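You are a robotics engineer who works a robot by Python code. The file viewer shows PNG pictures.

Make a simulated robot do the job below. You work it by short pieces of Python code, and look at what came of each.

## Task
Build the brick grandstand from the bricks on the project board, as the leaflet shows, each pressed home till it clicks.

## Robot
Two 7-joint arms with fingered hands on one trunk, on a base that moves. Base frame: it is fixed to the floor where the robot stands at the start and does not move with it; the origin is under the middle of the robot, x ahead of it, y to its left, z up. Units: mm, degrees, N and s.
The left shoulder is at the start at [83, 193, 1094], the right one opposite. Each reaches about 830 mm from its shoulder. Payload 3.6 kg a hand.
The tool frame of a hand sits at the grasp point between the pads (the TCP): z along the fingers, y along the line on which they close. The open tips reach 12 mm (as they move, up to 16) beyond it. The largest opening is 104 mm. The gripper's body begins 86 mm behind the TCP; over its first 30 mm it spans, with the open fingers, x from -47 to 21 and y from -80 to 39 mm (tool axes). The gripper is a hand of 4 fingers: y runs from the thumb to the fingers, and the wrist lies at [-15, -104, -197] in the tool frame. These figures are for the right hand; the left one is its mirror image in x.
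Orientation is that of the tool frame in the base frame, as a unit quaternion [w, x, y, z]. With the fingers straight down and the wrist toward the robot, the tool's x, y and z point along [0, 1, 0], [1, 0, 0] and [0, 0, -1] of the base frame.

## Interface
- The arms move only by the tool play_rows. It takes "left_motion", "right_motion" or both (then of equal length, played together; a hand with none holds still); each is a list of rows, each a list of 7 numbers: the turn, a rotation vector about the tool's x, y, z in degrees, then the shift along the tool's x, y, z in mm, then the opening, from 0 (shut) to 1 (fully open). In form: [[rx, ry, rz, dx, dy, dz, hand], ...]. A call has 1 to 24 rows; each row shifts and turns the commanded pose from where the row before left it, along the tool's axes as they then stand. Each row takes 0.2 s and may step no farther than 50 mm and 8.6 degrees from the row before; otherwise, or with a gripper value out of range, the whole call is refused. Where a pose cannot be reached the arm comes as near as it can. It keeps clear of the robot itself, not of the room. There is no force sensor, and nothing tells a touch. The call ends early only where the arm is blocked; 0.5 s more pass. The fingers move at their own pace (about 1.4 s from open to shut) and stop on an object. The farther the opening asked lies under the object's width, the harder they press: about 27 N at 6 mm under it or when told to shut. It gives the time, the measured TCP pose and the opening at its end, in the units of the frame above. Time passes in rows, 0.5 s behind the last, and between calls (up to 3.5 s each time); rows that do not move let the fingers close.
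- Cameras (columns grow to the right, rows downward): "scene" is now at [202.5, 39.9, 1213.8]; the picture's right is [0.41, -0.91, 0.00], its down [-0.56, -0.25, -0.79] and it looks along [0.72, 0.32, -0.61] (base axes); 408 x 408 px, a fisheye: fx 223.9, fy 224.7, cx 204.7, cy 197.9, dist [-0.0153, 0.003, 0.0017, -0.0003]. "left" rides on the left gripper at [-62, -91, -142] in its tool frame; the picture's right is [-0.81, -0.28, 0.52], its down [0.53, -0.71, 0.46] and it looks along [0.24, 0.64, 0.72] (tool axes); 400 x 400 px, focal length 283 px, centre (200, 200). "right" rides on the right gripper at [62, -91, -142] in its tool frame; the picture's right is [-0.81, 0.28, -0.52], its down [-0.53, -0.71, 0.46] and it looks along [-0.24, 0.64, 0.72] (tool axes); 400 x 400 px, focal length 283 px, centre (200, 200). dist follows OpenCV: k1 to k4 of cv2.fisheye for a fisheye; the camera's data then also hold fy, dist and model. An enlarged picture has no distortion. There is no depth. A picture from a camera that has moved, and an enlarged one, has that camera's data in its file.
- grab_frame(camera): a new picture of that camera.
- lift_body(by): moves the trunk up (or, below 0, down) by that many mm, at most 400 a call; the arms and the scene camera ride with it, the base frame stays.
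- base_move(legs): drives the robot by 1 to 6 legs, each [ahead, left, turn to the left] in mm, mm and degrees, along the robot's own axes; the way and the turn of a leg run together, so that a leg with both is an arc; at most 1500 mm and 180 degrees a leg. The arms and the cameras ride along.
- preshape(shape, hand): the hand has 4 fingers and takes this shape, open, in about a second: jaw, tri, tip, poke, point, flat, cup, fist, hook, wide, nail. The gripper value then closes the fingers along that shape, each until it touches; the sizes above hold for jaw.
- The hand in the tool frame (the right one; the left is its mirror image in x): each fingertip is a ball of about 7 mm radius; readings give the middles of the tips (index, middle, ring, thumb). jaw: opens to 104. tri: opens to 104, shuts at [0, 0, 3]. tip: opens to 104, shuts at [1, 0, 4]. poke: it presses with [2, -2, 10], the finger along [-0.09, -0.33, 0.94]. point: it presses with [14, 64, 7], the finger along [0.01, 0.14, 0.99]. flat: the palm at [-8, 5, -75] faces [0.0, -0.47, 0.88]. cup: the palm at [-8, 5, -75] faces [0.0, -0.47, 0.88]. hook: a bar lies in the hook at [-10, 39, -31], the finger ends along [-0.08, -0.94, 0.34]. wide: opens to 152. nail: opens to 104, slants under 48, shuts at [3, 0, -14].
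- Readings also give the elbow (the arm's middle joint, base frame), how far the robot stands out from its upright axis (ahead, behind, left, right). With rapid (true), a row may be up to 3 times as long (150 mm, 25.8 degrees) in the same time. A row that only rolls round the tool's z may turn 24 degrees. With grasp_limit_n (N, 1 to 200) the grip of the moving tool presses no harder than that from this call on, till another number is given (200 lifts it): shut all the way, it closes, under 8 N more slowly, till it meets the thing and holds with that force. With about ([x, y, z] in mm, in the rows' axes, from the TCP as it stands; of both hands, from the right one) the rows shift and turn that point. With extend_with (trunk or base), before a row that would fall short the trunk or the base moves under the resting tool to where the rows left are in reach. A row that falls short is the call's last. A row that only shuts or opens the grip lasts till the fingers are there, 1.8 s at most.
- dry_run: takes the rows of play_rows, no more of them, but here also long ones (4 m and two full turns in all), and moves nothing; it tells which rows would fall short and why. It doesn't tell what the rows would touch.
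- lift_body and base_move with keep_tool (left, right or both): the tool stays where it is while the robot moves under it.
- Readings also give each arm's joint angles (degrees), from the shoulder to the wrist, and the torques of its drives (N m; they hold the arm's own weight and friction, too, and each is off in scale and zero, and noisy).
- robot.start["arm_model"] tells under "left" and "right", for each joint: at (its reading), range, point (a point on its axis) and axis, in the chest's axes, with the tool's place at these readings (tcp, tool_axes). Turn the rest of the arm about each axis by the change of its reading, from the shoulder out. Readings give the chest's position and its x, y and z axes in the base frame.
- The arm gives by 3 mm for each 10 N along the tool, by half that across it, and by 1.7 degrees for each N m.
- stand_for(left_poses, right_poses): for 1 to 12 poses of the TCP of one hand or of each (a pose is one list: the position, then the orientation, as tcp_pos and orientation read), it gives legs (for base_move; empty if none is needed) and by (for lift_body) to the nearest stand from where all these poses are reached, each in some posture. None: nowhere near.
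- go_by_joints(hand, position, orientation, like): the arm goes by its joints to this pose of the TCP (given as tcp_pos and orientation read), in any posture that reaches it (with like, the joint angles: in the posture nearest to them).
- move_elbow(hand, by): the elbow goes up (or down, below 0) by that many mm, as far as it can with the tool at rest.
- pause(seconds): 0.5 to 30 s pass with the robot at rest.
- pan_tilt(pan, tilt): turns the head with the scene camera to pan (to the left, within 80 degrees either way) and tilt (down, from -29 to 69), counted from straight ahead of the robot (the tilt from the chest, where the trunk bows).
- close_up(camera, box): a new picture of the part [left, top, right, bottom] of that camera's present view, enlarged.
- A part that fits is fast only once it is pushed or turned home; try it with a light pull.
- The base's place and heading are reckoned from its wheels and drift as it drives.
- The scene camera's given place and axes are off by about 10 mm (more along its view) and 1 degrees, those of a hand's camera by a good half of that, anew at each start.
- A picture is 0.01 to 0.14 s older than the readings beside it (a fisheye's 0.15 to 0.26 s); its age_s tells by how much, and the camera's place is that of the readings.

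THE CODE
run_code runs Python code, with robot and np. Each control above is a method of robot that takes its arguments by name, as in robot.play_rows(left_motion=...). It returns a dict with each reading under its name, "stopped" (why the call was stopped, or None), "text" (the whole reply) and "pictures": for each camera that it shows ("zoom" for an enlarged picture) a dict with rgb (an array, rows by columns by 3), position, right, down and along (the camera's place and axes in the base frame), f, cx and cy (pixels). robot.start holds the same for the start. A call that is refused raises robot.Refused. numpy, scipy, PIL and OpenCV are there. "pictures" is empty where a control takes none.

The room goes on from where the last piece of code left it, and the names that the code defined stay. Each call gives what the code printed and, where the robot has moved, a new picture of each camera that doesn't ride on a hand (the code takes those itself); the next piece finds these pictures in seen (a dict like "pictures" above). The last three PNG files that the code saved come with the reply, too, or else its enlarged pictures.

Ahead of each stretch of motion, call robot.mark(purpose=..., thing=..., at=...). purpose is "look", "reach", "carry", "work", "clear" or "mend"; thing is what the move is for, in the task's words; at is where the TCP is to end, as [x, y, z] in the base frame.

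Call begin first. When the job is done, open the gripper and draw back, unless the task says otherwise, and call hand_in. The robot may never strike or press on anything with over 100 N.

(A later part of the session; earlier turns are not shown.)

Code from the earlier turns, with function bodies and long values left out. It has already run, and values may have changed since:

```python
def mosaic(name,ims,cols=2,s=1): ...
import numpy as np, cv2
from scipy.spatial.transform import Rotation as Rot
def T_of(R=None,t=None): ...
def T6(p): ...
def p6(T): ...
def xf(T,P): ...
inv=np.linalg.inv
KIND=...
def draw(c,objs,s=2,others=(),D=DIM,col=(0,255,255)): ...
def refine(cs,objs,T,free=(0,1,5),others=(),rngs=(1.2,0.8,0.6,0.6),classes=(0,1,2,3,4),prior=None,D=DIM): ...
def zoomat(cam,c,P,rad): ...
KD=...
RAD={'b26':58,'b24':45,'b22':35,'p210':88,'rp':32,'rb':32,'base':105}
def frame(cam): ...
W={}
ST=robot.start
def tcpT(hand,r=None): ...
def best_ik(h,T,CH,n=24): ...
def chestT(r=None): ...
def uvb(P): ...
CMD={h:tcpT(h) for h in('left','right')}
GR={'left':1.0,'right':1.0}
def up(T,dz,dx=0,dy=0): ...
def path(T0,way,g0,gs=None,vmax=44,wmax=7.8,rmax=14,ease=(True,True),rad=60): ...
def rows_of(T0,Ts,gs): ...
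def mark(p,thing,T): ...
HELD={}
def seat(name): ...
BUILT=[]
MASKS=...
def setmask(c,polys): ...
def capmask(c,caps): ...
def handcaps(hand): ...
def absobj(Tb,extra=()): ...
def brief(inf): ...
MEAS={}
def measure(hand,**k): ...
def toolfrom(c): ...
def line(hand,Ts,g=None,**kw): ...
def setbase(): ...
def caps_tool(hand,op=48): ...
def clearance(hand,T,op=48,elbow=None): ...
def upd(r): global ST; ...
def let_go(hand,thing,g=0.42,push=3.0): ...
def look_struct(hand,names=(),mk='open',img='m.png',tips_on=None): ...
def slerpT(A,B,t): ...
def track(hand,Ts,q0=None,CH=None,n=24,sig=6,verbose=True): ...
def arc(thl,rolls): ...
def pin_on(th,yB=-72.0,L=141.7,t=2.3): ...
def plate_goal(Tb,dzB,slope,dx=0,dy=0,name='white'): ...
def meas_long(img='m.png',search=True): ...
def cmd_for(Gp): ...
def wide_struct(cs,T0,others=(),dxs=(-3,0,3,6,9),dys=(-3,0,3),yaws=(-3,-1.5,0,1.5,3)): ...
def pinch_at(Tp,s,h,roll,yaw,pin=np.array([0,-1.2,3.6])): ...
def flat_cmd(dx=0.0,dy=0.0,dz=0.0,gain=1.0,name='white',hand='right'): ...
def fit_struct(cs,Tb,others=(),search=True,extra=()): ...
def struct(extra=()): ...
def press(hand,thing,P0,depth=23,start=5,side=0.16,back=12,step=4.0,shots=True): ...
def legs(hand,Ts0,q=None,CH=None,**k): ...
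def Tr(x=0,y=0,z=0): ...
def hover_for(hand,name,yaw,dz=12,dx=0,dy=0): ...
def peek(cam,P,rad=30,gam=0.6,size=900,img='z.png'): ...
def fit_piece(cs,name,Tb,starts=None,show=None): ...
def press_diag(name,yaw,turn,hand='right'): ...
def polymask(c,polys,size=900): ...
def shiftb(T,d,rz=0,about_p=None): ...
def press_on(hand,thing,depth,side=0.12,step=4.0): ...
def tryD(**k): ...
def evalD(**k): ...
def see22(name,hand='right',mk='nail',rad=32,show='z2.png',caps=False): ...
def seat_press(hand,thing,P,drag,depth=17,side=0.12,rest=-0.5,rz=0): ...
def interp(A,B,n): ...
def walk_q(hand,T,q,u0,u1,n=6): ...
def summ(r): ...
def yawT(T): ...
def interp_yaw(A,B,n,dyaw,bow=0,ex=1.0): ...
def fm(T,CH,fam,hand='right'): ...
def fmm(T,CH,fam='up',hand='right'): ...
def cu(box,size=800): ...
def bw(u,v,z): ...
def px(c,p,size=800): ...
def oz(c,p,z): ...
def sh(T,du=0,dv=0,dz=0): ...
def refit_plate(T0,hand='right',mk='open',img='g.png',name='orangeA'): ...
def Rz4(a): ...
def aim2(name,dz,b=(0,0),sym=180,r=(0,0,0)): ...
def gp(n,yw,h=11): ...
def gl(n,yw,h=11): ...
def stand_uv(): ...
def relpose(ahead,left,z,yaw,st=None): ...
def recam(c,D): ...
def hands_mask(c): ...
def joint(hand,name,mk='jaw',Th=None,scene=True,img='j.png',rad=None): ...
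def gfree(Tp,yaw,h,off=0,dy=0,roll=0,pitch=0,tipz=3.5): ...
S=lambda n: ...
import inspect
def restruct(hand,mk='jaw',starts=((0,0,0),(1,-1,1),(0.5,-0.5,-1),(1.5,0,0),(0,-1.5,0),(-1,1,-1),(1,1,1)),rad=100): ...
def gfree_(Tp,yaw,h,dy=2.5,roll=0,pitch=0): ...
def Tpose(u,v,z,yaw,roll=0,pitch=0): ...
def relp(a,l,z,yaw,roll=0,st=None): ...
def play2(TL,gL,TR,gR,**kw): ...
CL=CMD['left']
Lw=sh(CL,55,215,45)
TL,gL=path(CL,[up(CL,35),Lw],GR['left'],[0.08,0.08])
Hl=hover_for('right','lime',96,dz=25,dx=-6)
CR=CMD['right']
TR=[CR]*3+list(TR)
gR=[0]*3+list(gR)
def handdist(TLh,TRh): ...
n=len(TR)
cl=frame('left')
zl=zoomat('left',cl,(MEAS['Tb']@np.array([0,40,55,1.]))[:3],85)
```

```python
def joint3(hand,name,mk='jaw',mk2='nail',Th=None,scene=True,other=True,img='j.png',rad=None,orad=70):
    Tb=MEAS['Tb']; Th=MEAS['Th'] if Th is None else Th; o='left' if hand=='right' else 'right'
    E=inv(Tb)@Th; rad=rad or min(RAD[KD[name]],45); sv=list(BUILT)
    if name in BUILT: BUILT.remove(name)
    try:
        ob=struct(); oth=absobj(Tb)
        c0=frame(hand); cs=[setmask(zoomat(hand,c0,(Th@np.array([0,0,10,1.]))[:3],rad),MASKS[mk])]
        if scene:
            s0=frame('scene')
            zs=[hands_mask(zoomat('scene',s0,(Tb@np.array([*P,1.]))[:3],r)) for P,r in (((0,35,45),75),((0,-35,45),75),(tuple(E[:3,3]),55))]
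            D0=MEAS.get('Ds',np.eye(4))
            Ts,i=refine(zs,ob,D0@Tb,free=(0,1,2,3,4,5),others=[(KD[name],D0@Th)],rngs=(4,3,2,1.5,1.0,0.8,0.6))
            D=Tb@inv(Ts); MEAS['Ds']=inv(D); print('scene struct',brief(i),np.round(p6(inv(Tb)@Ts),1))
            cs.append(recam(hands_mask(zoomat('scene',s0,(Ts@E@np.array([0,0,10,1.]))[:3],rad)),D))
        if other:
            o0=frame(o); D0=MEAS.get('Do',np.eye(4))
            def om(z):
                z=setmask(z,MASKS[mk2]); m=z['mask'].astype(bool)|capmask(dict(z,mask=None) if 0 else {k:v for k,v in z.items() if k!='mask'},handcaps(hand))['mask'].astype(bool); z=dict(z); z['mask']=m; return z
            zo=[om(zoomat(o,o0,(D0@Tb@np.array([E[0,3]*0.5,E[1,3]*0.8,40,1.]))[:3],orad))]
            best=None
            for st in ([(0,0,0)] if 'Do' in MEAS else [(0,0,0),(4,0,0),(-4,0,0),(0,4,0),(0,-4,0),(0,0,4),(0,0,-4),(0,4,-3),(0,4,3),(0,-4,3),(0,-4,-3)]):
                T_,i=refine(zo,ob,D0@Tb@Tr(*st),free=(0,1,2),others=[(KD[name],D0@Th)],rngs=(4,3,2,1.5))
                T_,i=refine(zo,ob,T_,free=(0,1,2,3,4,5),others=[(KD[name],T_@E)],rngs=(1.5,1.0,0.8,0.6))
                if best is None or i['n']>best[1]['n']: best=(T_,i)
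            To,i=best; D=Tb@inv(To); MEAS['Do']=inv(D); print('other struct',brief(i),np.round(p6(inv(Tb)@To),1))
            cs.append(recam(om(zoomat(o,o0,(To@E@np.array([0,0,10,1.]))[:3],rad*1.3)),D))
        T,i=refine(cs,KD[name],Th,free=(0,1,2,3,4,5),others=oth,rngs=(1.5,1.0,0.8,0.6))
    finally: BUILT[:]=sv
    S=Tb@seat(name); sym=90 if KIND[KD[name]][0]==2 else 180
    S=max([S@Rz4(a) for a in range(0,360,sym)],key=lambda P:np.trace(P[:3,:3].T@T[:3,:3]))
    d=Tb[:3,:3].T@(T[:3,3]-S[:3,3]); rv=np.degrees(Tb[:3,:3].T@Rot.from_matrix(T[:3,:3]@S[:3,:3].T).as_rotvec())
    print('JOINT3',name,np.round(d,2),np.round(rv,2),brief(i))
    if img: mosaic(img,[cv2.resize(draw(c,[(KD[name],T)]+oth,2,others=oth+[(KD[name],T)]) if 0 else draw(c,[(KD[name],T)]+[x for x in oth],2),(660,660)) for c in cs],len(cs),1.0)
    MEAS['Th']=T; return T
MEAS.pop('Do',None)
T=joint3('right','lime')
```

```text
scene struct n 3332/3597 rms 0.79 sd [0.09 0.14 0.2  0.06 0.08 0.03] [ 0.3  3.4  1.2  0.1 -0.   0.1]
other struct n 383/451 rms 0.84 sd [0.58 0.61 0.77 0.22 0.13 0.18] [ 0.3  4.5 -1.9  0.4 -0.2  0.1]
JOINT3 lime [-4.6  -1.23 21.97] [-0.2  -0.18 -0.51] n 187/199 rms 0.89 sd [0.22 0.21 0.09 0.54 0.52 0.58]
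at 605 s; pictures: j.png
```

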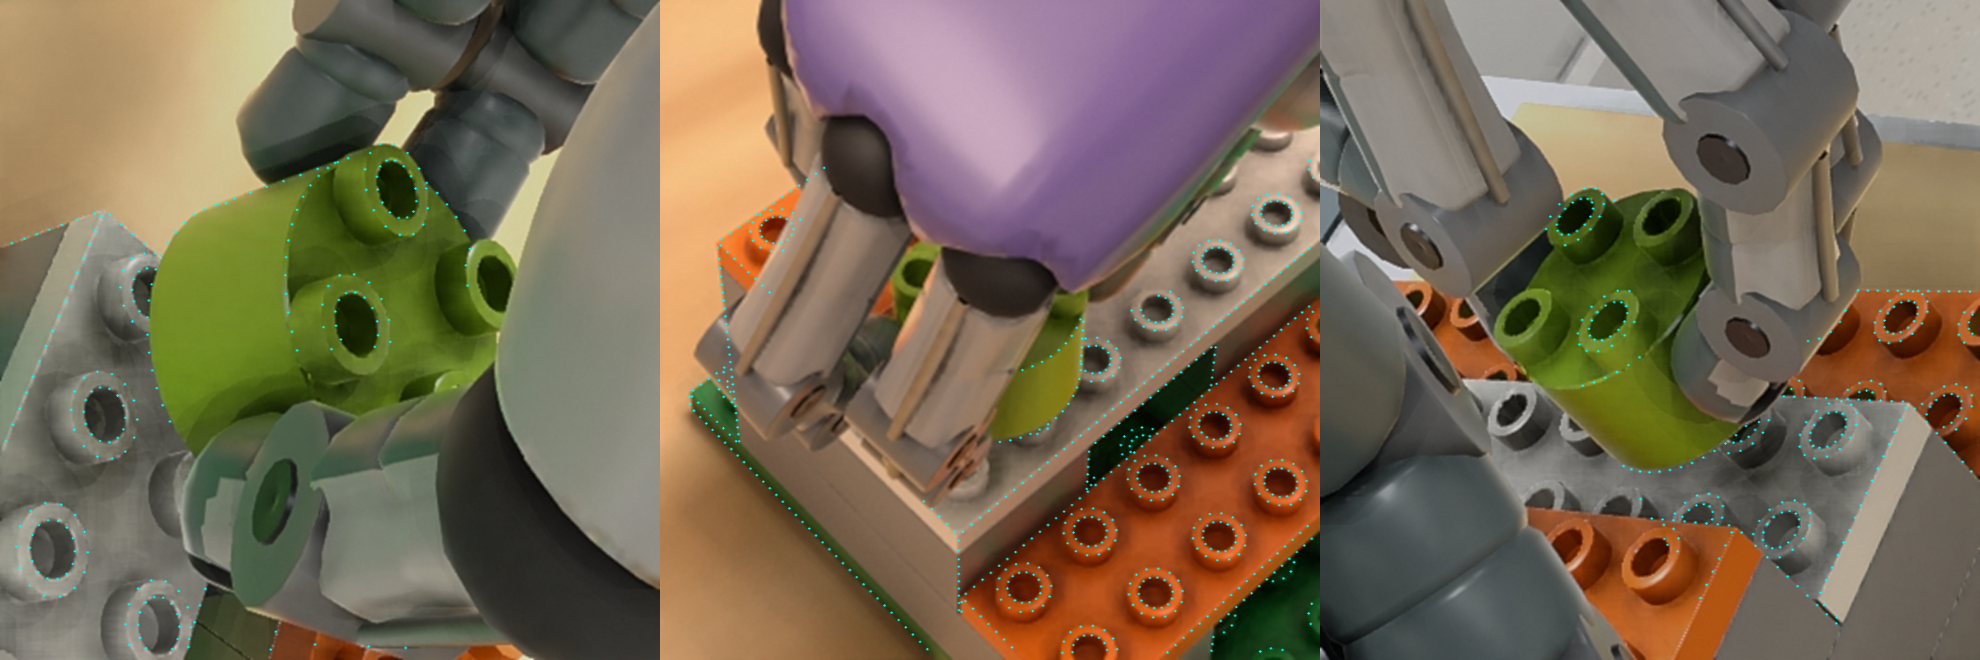

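```python
HELD['right']=('lime',inv(MEAS['Tt'])@MEAS['Th'])
A=aim2('lime',7,b=(-1.2,0),sym=90)
mark('carry','lime round brick',A)
line('right',[slerpT(CMD['right'],A,t) for t in (.35,.7,.92,1)])
measure('right',scene=False); setbase()
T=joint3('right','lime')
```

```text
right t 605.8 uv [ 548.58 -215.99  933.3 ] meas-cmd(tool) [ 1.25 -0.17  0.48  0.02 -0.19  0.08] w 25.6 q [84.8, 36.5, -54.8, 105.9, 97.7, -82.8, -71.8] elb [ 265. -423. 1042.] chest z 1179.9
held n 177/196 rms 0.80 sd [0.77 1.02 0.99 0.63 0.61 0.83] moved in hand [ 0.41  0.68 -0.66  0.33  0.46  0.14]
struct n 1356/1522 rms 0.81 sd [0.1  0.11 0.15 0.1  0.12 0.07] vs map [-0.31 -1.12 -1.7  -0.14 -0.06 -0.16]
ERR hand cam [-0.72  0.61  5.95  0.23  0.28  0.22]
scene struct n 3213/3497 rms 0.76 sd [0.1  0.16 0.22 0.06 0.09 0.04] [0.1 4.7 3.4 0.4 0.1 0.2]
other struct n 297/400 rms 0.89 sd [0.56 0.58 0.74 0.22 0.14 0.17] [ 0.1  5.1 -0.9  0.7 -0.2  0.2]
JOINT3 lime [-1.34 -0.29  6.76] [-0.18  0.03  0.1 ] n 173/187 rms 0.86 sd [0.24 0.22 0.1  0.56 0.54 0.6 ]
at 606 s; pictures: scene, m.png, j.png
```

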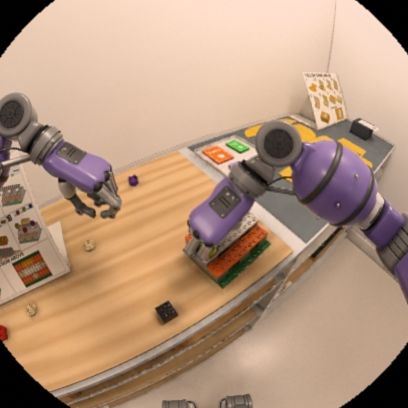

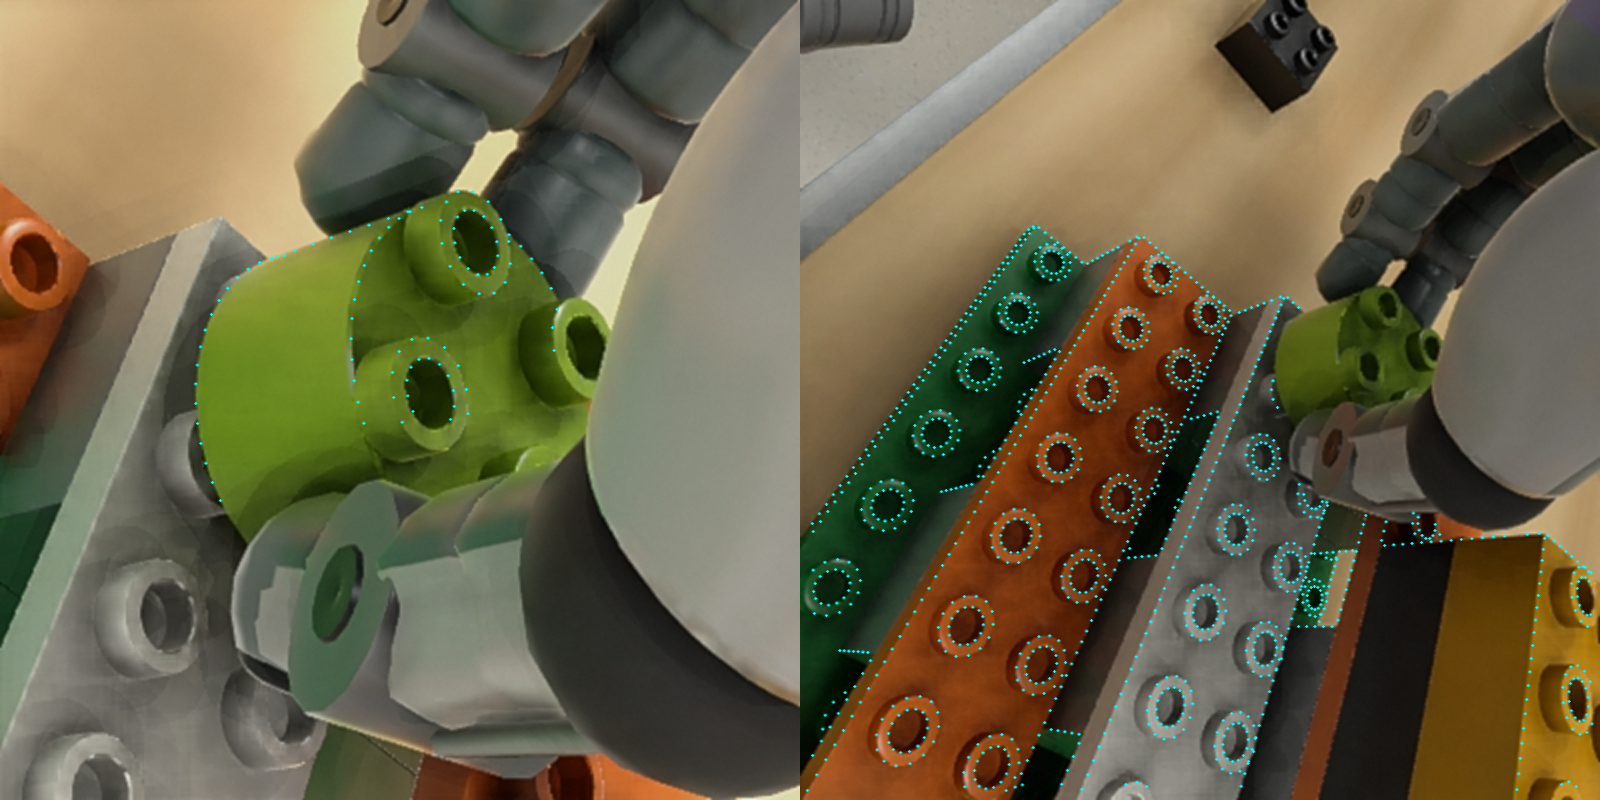

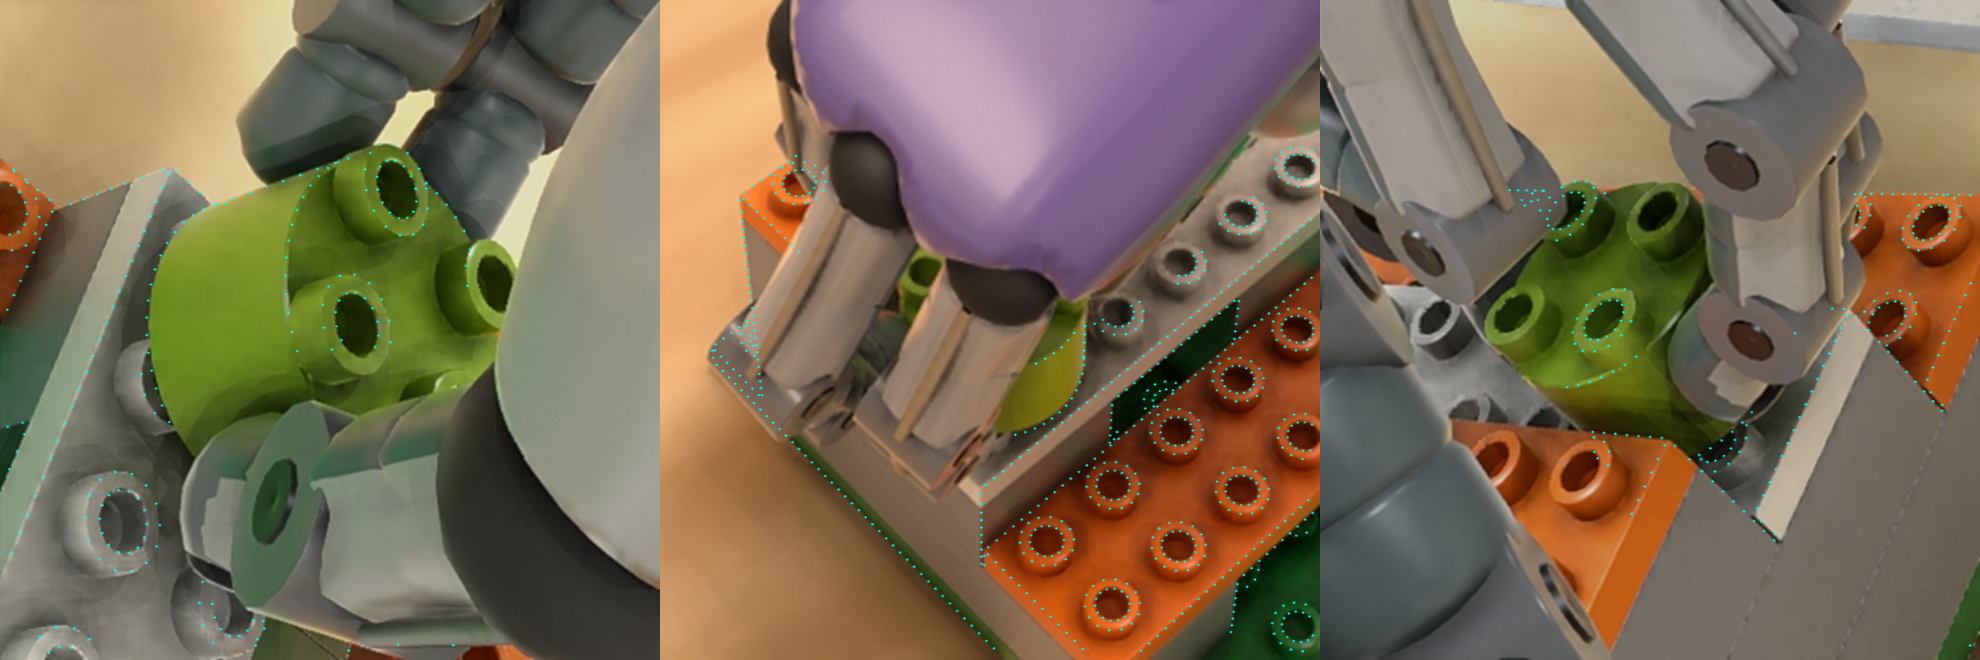

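```python
HELD['right']=('lime',inv(MEAS['Tt'])@MEAS['Th'])
A=aim2('lime',3.7,b=(0,0),sym=90)
mark('carry','lime round brick',A)
line('right',[up(A,1.2),A])
measure('right',scene=False); setbase()
T=joint3('right','lime')
```

```text
right t 606.7 uv [ 550.7  -215.63  928.6 ] meas-cmd(tool) [ 0.9  -0.28  2.27 -0.14  0.25 -0.  ] w 25.6 q [84.6, 36.1, -54.9, 105.0, 97.7, -82.9, -72.2] elb [ 265. -421. 1038.] chest z 1180.0
held n 179/194 rms 0.75 sd [0.8  1.06 1.01 0.64 0.62 0.84] moved in hand [ 0.7   1.39 -1.2   0.79  0.88  0.54]
struct n 1409/1507 rms 0.78 sd [0.09 0.1  0.13 0.09 0.11 0.07] vs map [ 0.15 -0.2   0.09  0.01 -0.03  0.12]
ERR hand cam [0.84 1.31 2.62 0.83 1.21 0.63]
scene struct n 3168/3485 rms 0.77 sd [0.1  0.17 0.23 0.07 0.09 0.04] [0.2 4.8 3.1 0.2 0.1 0.1]
other struct n 274/388 rms 0.96 sd [0.58 0.6  0.77 0.23 0.15 0.18] [-0.   5.2 -0.7  0.4 -0.2 -0. ]
JOINT3 lime [0.53 0.89 2.93] [0.61 1.2  0.36] n 133/172 rms 0.96 sd [0.29 0.26 0.13 0.64 0.66 0.83]
at 607 s; pictures: scene, m.png, j.png
```

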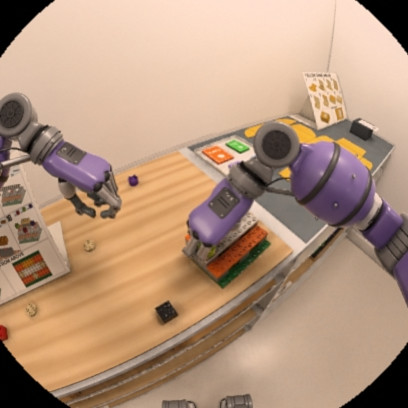

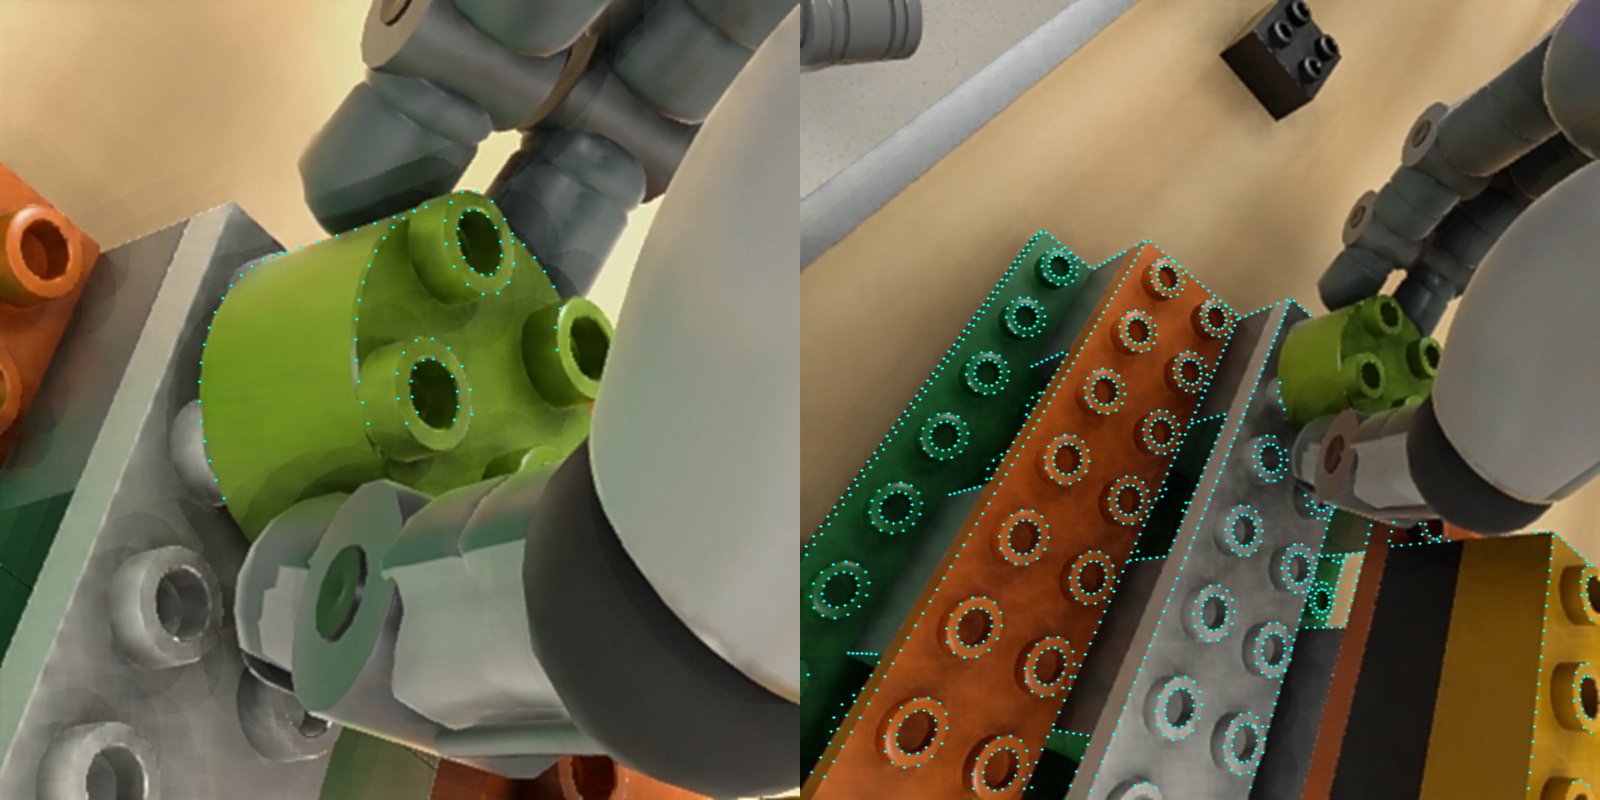

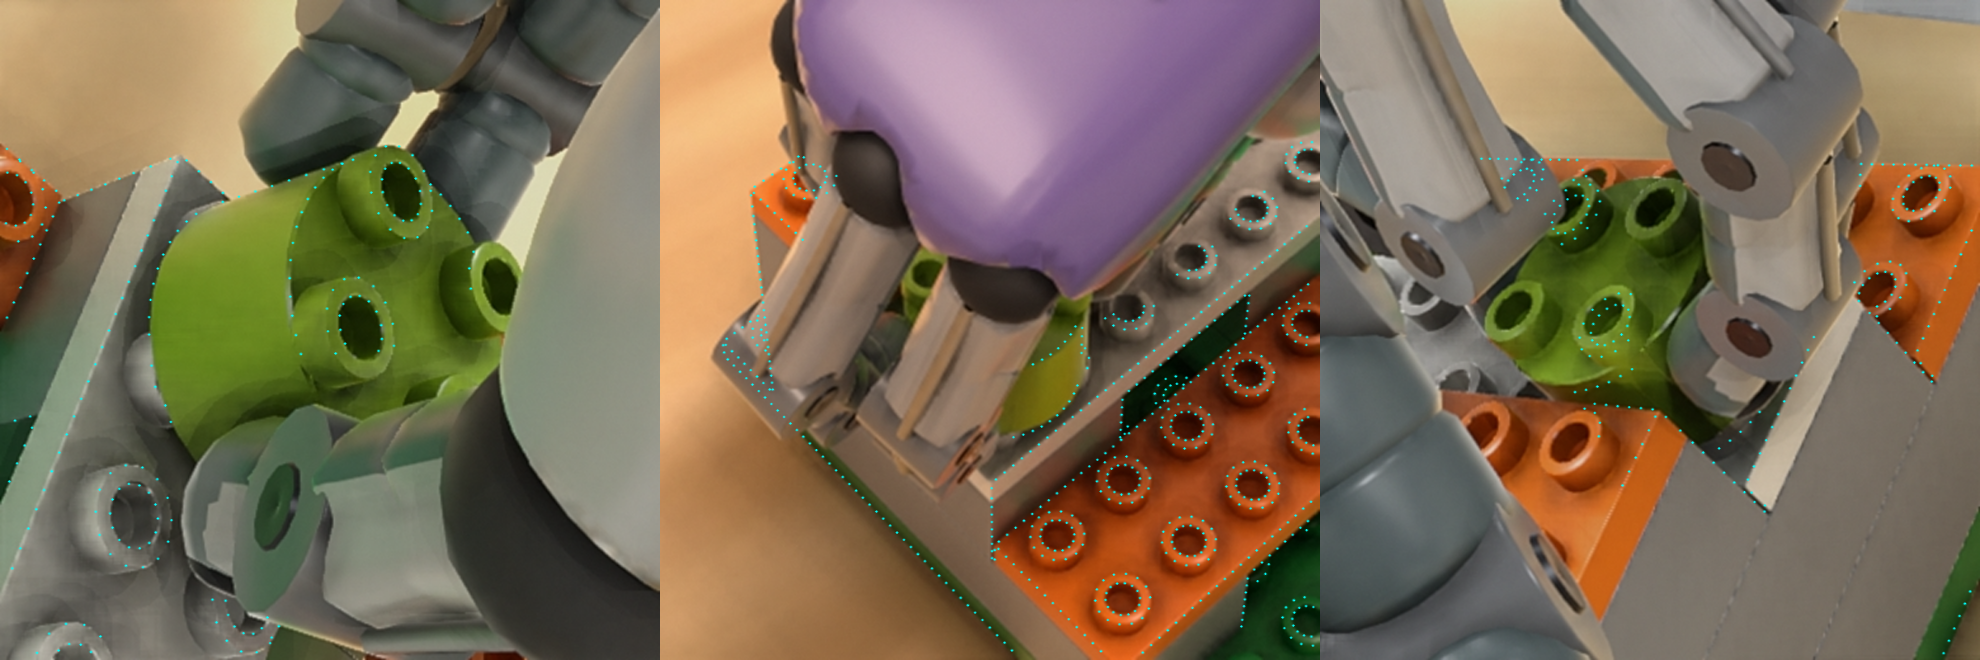

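```python
def nearest_seat(name,Th,dz):
    S=MEAS['Tb']@Tr(0,0,dz)@seat(name)
    return max([S@Rz4(a) for a in range(0,360,90)],key=lambda P:np.trace(P[:3,:3].T@Th[:3,:3]))
T=joint3('right','lime',Th=nearest_seat('lime',MEAS['Th'],3.8))
T=joint3('right','lime')
```

```text
scene struct n 3176/3477 rms 0.78 sd [0.1  0.17 0.23 0.07 0.09 0.04] [0.1 4.8 3.1 0.2 0.1 0.1]
other struct n 273/388 rms 0.94 sd [0.57 0.6  0.78 0.23 0.14 0.17] [-0.   5.2 -0.7  0.4 -0.2  0. ]
JOINT3 lime [0.08 0.04 3.76] [ 0.35  0.78 -0.12] n 158/174 rms 0.82 sd [0.25 0.23 0.09 0.58 0.59 0.59]
scene struct n 3174/3480 rms 0.78 sd [0.1  0.17 0.23 0.07 0.09 0.04] [0.1 4.8 3.2 0.2 0.1 0.1]
other struct n 273/387 rms 0.94 sd [0.57 0.6  0.78 0.23 0.14 0.17] [-0.   5.2 -0.7  0.4 -0.2 -0. ]
JOINT3 lime [0.07 0.05 3.76] [ 0.32  0.77 -0.11] n 159/175 rms 0.82 sd [0.25 0.22 0.1  0.58 0.58 0.59]
at 607 s; pictures: j.png
```

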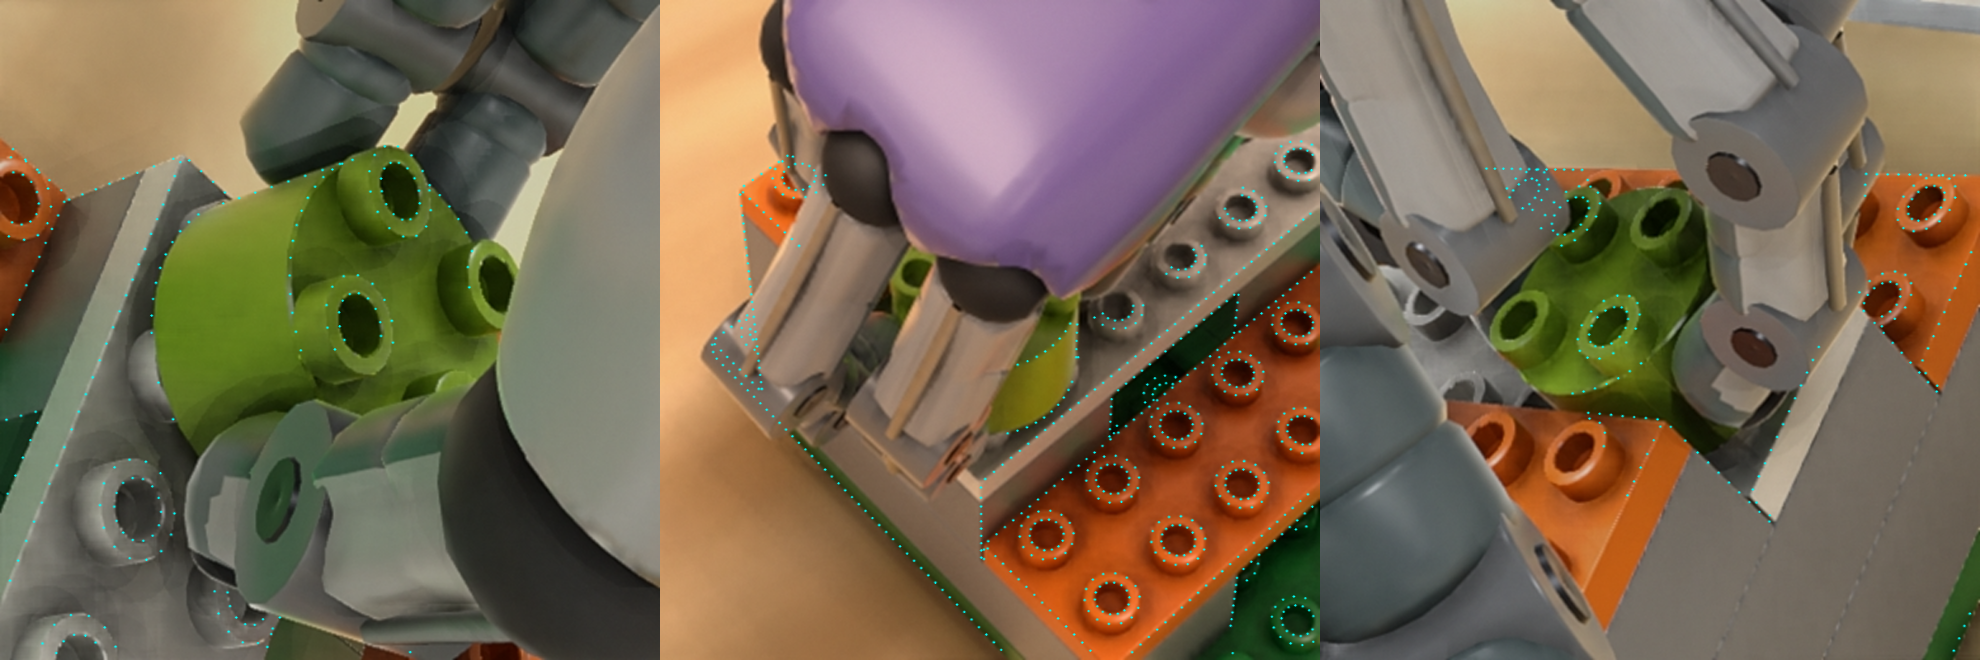

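```python
T0=let_go('right','lime round brick',g=0.35,push=1.4)
res,z2=restruct('right',starts=((0,0,0),)); MEAS['Tb']=res[0][1]; setbase()
T=joint3('right','lime',Th=nearest_seat('lime',MEAS['Th'],3.5)); W['lime']=T
```

```text
grip 36.2 [[9.9, 24.8, 4.3], [-9.3, 24.5, 3.5], [-25.5, -7.5, -56.6], [0.7, -26.8, 2.9]] None
(0, 0, 0) n 1302/1545 rms 0.98 sd [0.13 0.14 0.13 0.14 0.15 0.1 ] [-0.71  1.07 -0.32 -0.08  0.18  0.03]
scene struct n 3166/3477 rms 0.82 sd [0.11 0.18 0.25 0.07 0.09 0.04] [ 0.6  3.7  3.6  0.3 -0.1  0.2]
other struct n 261/380 rms 0.92 sd [0.49 0.56 0.67 0.21 0.14 0.15] [ 0.4  4.  -0.5  0.5 -0.3  0.1]
JOINT3 lime [0.1  0.25 3.68] [-0.21  0.33 -0.08] n 178/204 rms 0.82 sd [0.23 0.24 0.09 0.57 0.52 0.55]
at 609 s; pictures: scene, j.png
```

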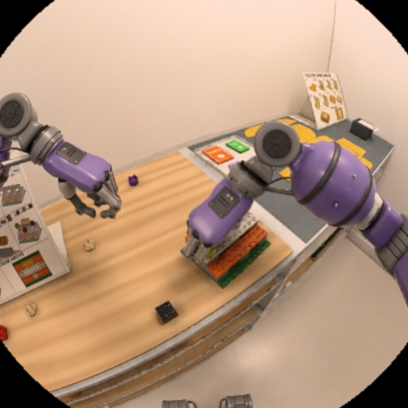

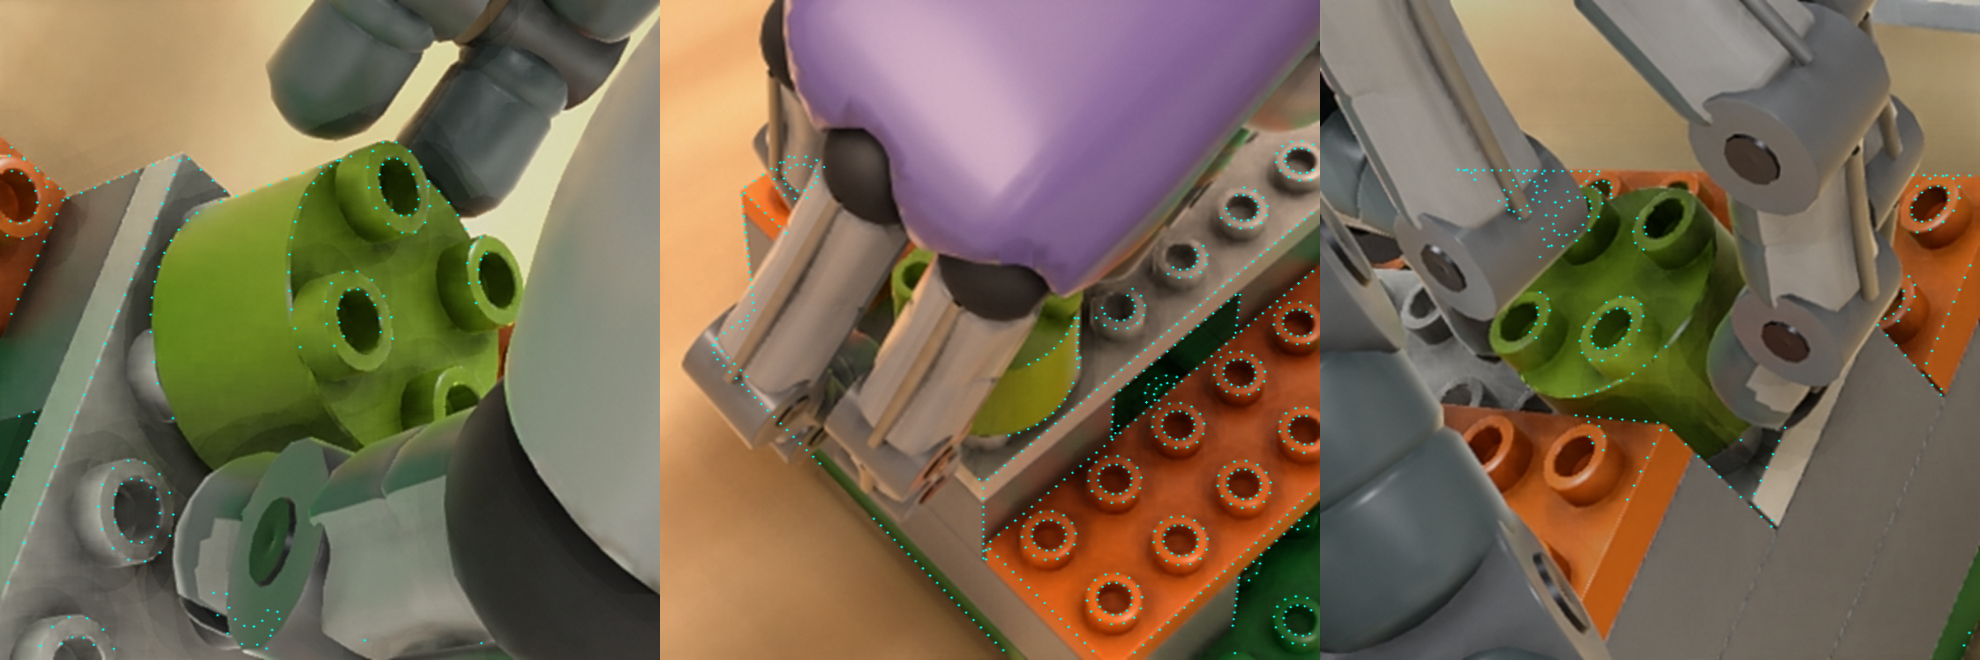

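```python
c0=frame('right'); Tt=toolfrom(c0); Cr=inv(Tt)@T_of(np.c_[c0['right'],c0['down'],c0['along']],np.array(c0['position']))
Wb=W['base']
Lposes=[press_diag('lime',-84,-45,'left'),gfree(Wb@seat('purple'),-86,13,0,2,16,0,3.5),gfree(Wb@seat('redR'),-94,13,0,2,0,0,3.5),press_diag('purple',-84,45,'left'),press_diag('redR',-84,-45,'left')]
def camview(T,P):
    q=xf(inv(T@Cr),P); return 200+283*q[:,:2]/q[:,2:], q[:,2]
PP=xf(Wb,np.array([[0,64,62],[0,-64,62],[-32,0,42.]]))
out=[]
for u in (360,400,440,480):
  for v in (-340,-380,-420,-460):
    for z in (980,1020):
      for yw in (20,40,60,80):
        T=Tpose(u,v,z,yw,0); px,d=camview(T,PP)
        if px[:,0].max()<205 and px[:,0].min()>20 and px[:,1].min()>20 and px[:,1].max()<380:
            hd=min(handdist(L,T) for L in Lposes)
            if hd>90: out.append((d.mean(),u,v,z,yw,round(hd),px.round().tolist()))
out.sort()
for o in out[:14]: print(round(o[0]),o[1:],round(best_ik('right',Tpose(*o[1:5]),chestT())[0]))
```

```text
384 (360, -460, 1020, 20, 93, [[123.0, 51.0], [191.0, 118.0], [138.0, 103.0]]) 28
at 609 s; pictures: none, as the robot has not moved
```

```python
out=[]
for u in (340,370,400,440,480,520):
  for v in (-300,-340,-380,-420,-460,-500):
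    for z in (960,1000,1040):
      for yw in (-10,10,30,50,70):
       for pt in (0,-20,20):
        T=Tpose(u,v,z,yw,0,pt); px,d=camview(T,PP)
        if d.min()>0 and px[:,0].max()<200 and px[:,0].min()>30 and px[:,1].min()>30 and px[:,1].max()<370:
            out.append((d.mean(),u,v,z,yw,0,pt,px.round().tolist()))
out.sort(); k=0
for o in out:
    T=Tpose(*o[1:7]); hd=min(handdist(L,T) for L in Lposes)
    if hd>75:
        m=best_ik('right',T,chestT())[0]; print(round(o[0]),o[1:],round(hd),round(m)); k+=1
        if k>14: break
```

```text
306 (480, -500, 960, 30, 0, -20, [[51.0, 58.0], [127.0, 133.0], [57.0, 109.0]]) 88 48
315 (400, -460, 960, 10, 0, -20, [[42.0, 56.0], [140.0, 128.0], [71.0, 114.0]]) 101 25
324 (480, -500, 1000, 30, 0, -20, [[40.0, 88.0], [111.0, 160.0], [45.0, 138.0]]) 89 45
328 (340, -380, 960, -10, 0, -20, [[49.0, 67.0], [154.0, 125.0], [96.0, 124.0]]) 83 -31
329 (520, -500, 960, 50, 0, -20, [[103.0, 82.0], [148.0, 148.0], [92.0, 120.0]]) 76 30
332 (440, -460, 960, 30, 0, -20, [[99.0, 86.0], [172.0, 156.0], [109.0, 135.0]]) 77 43
333 (400, -460, 1000, 10, 0, -20, [[31.0, 88.0], [125.0, 153.0], [58.0, 143.0]]) 91 24
337 (370, -500, 960, 10, 0, -20, [[31.0, 35.0], [124.0, 103.0], [59.0, 88.0]]) 147 33
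339 (440, -500, 1000, 30, 0, 0, [[100.0, 30.0], [166.0, 111.0], [106.0, 87.0]]) 97 44
340 (440, -500, 960, 30, 0, -20, [[80.0, 66.0], [151.0, 134.0], [89.0, 112.0]]) 107 45
341 (480, -500, 1040, 30, 0, 0, [[62.0, 58.0], [127.0, 138.0], [68.0, 115.0]]) 91 42
341 (370, -460, 960, 10, 0, -20, [[60.0, 57.0], [150.0, 123.0], [87.0, 110.0]]) 114 24
345 (370, -420, 960, 10, 0, -20, [[87.0, 79.0], [175.0, 143.0], [115.0, 132.0]]) 84 15
348 (400, -460, 1040, 10, 0, 0, [[53.0, 60.0], [143.0, 127.0], [80.0, 118.0]]) 85 28
348 (520, -500, 1000, 50, 0, -20, [[90.0, 108.0], [131.0, 175.0], [79.0, 147.0]]) 77 31
at 609 s; pictures: none, as the robot has not moved
```

```python
CR=CMD['right']; Rp=Tpose(450,-490,1000,30,0,-20)
TR,gR=path(CR,[sh(CR,-2,0,22),sh(CR,-14,0,55),slerpT(sh(CR,-60,0,75),Rp,0.45),Rp],GR['right'],[0.35,0.35,0.5,0.5],vmax=40)
P=press_diag('lime',-84,-45,'left')
TL,gL=path(CMD['left'],[sh(P,15,35,55),up(P,17)],0.08,[0.08,0.08],vmax=34)
k=max(len(TR)-len(TL)+3,0); TL=[CMD['left']]*k+list(TL); gL=[0.08]*k+list(gL)
n=len(TL); print(len(TR),n,summ(track('left',TL,verbose=False)),summ(track('right',TR,verbose=False)))
hd=[round(handdist(TL[i],TR[min(i,len(TR)-1)])) for i in range(n)]; print(hd)
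print([uvb(T[:3,3])[0].round().tolist() for T in TR])
assert min(hd)>80
mark('reach','lime round brick',up(P,17))
play2(TL,gL,TR,gR)
Tb=look_struct('left',[],mk='nail',tips_on='lime'); setbase()
MEAS.pop('Ds',None); MEAS.pop('Do',None)
T=joint3('left','lime',mk='nail',mk2='open',Th=nearest_seat('lime',W['lime'],3.6))
```

```text
13 16 m 30 step 4 err 0.0 m 30 step 6 err 0.0
[101, 99, 121, 146, 180, 216, 251, 271, 278, 277, 269, 252, 229, 212, 204, 201]
[[550.0, -215.0, 946.0], [542.0, -216.0, 973.0], [526.0, -237.0, 988.0], [513.0, -262.0, 994.0], [497.0, -293.0, 998.0], [483.0, -325.0, 1001.0], [472.0, -357.0, 1003.0], [466.0, -387.0, 1003.0], [461.0, -418.0, 1002.0], [456.0, -450.0, 1001.0], [453.0, -472.0, 1000.0], [451.0, -484.0, 1000.0], [450.0, -490.0, 1000.0]]
left [ 551.9 -220.4  943.2] meas-cmd [-1.22  0.69 -0.67  0.13 -0.   -0.08] [95.6, 28.5, -67.7, 101.7, 92.8, -70.9, -32.1]
right [ 450.6 -489.7  998.1] meas-cmd [-0.03 -0.02  2.01  0.02 -0.04  0.23] [64.1, 77.9, -31.3, 93.5, 127.9, -62.0, -60.7]
None
struct n 835/1076 rms 0.99 sd [0.08 0.14 0.18 0.11 0.07 0.07] vs map [ 1.19  0.28 -0.95  0.52 -0.03 -0.01] uv [ 560.53 -280.44  857.65] 5.83
tips [[-15.1, -9.1, 49.1], [4.7, 7.7, 49.8]]
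scene struct n 3856/4285 rms 0.77 sd [0.08 0.12 0.16 0.05 0.07 0.03] [-0.5  3.4  4.3 -0.4  0.   0.1]
other struct n 1743/1906 rms 0.98 sd [0.24 0.21 0.16 0.07 0.09 0.08] [ 0.9  0.6  2.7 -0.4 -0.1  0.1]
JOINT3 lime [ 0.15 -0.02  3.74] [-0.85  0.08 -0.07] n 423/486 rms 1.16 sd [0.16 0.17 0.07 0.38 0.4  0.45]
at 612 s; pictures: scene, m.png, j.png
```

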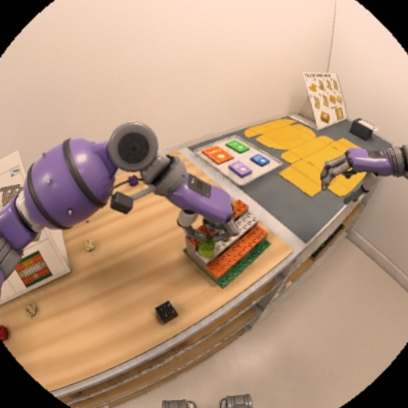

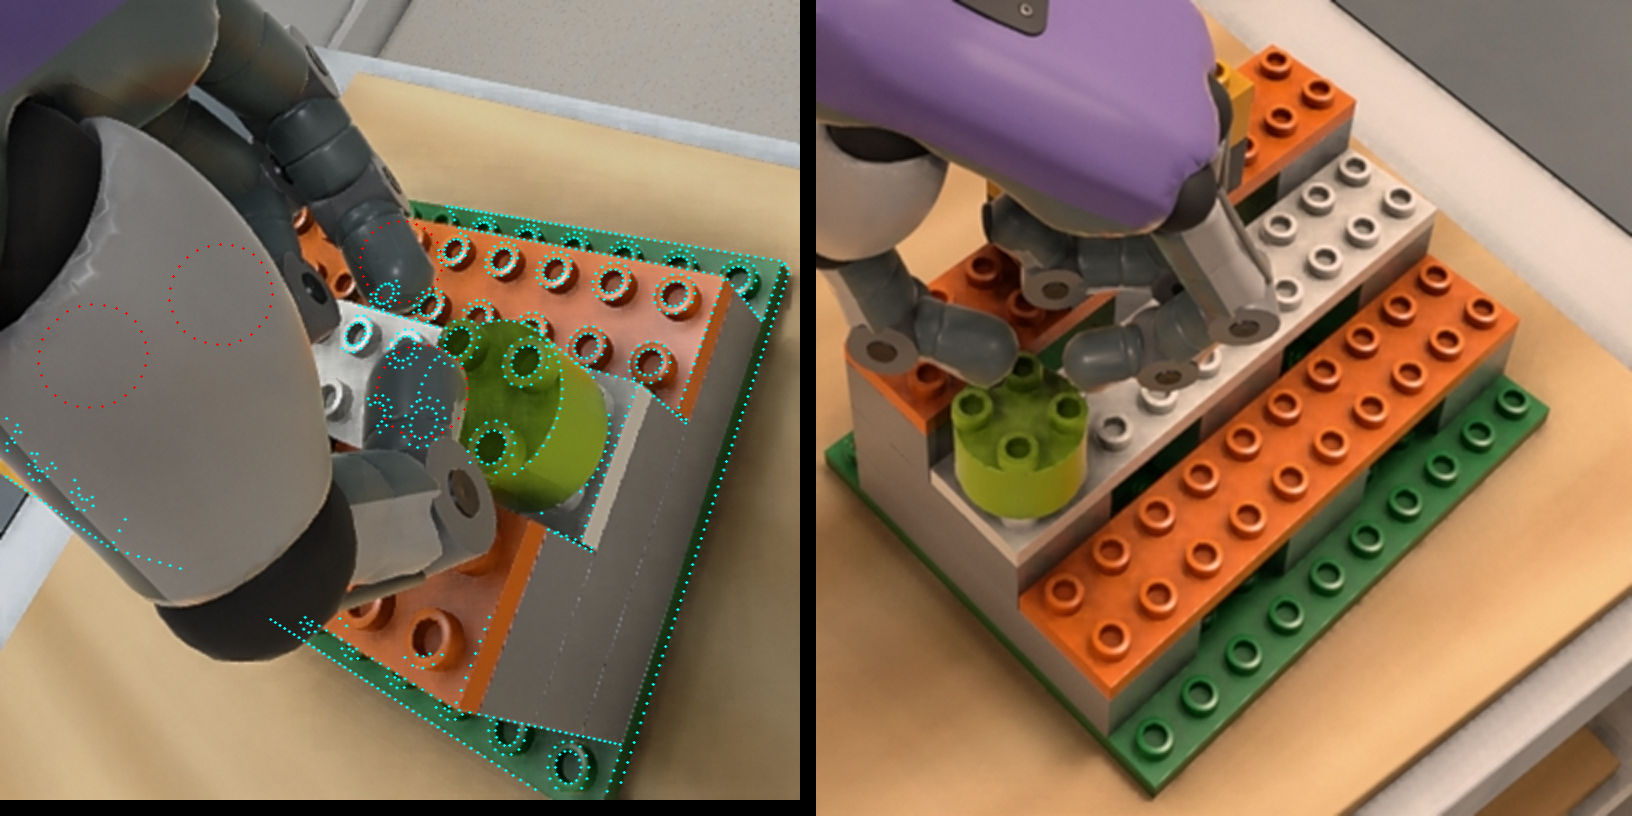

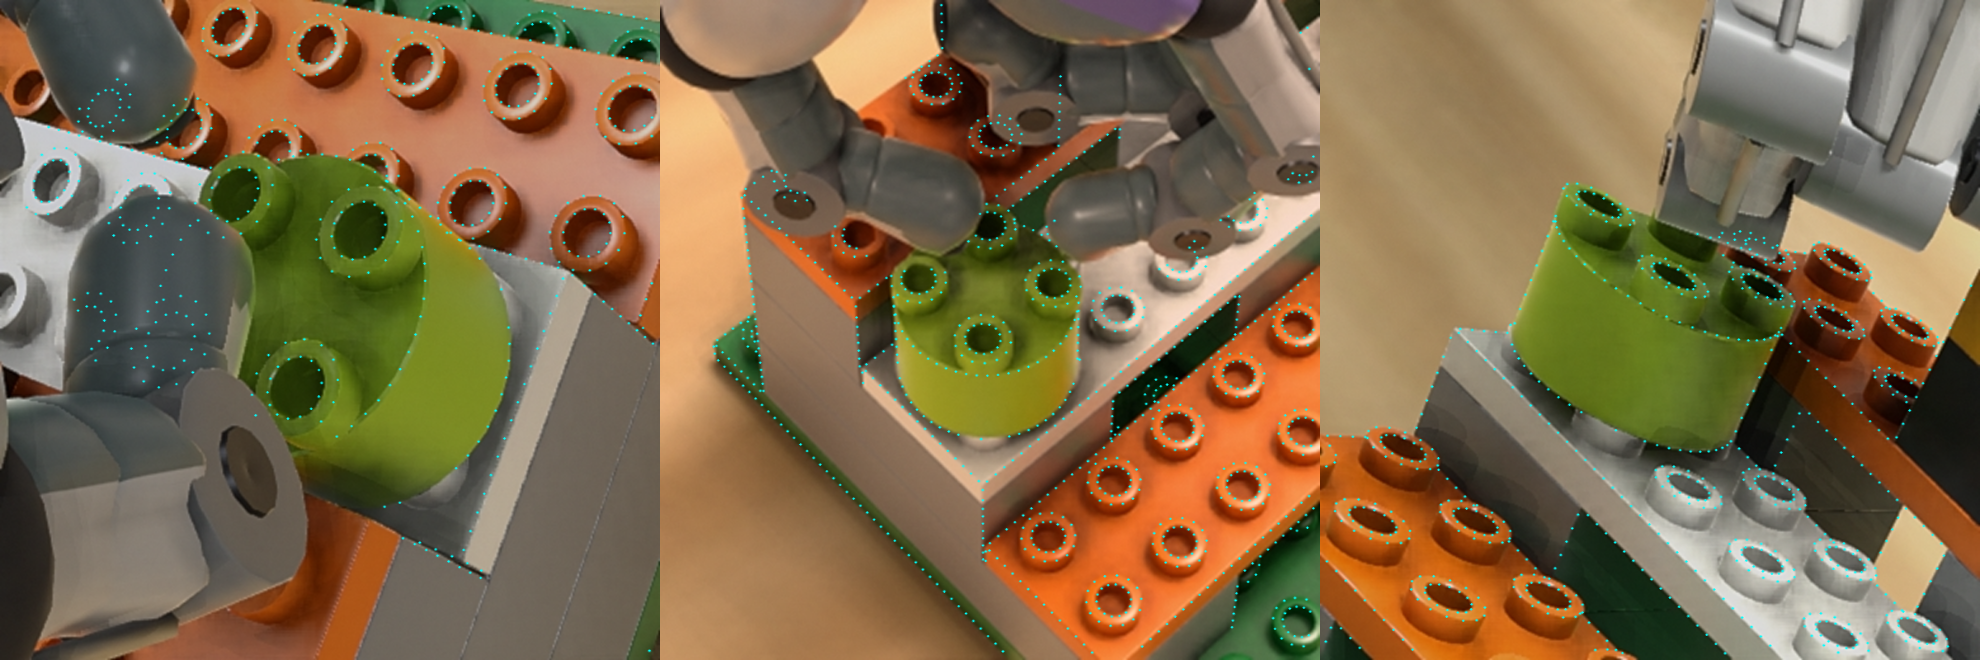

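```python
cr=frame('right'); zr=zoomat('right',cr,(MEAS['Tb']@np.array([10,40,100,1.]))[:3],75)
cs_=frame('scene'); zs_=zoomat('scene',cs_,(MEAS['Tb']@np.array([10,40,100,1.]))[:3],70)
mosaic('a.png',[cv2.resize(zr['rgb'],(850,850),interpolation=cv2.INTER_CUBIC),cv2.resize(zs_['rgb'],(850,850),interpolation=cv2.INTER_CUBIC)],2,1.0)
print(xf(inv(MEAS['Tb'])@MEAS['Tt'],ST['left_fingertips']).round(1)); print(ST['left_fingertips'])
for c in handcaps('left'): print([np.round(xf(inv(MEAS['Tb']),np.array(x)[None])[0]).tolist() if np.ndim(x) else x for x in c])
```

```text
[[-15.1  54.9  98.9]
 [  5.6  58.6 132.3]
 [ 20.1  48.6 139.3]
 [  4.7  71.7  99.6]]
[[-4.4, 12.1, -13.3], [7.9, -3.8, -47.2], [25.3, -6.7, -54.2], [-2.2, -13.7, -15.0]]
[[-16.0, 54.0, 99.0], [-30.0, 40.0, 128.0], 9]
[[-30.0, 40.0, 128.0], [-24.0, 47.0, 164.0], 10]
[[5.0, 58.0, 132.0], [-21.0, 33.0, 162.0], 9]
[[-21.0, 33.0, 162.0], [-15.0, 38.0, 164.0], 10]
[[19.0, 48.0, 139.0], [-8.0, 21.0, 169.0], 9]
[[-8.0, 21.0, 169.0], [-2.0, 26.0, 164.0], 10]
[[9.0, 76.0, 99.0], [18.0, 85.0, 123.0], 10]
[[18.0, 85.0, 123.0], [33.0, 97.0, 141.0], 11]
[[33.0, 97.0, 141.0], [41.0, 101.0, 183.0], 19]
[[-16.0, 51.0, 171.0], [53.0, 113.0, 242.0], 22]
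[[4.0, 32.0, 171.0], [65.0, 101.0, 242.0], 22]
[[61.0, 105.0, 242.0], [86.0, 131.0, 278.0], 40]
[[21.0, 174.0, 223.0], [26.0, 185.0, 234.0], 22]
[[24.0, 177.0, 231.0], [65.0, 130.0, 251.0], 12]
at 612 s; pictures: a.png
```

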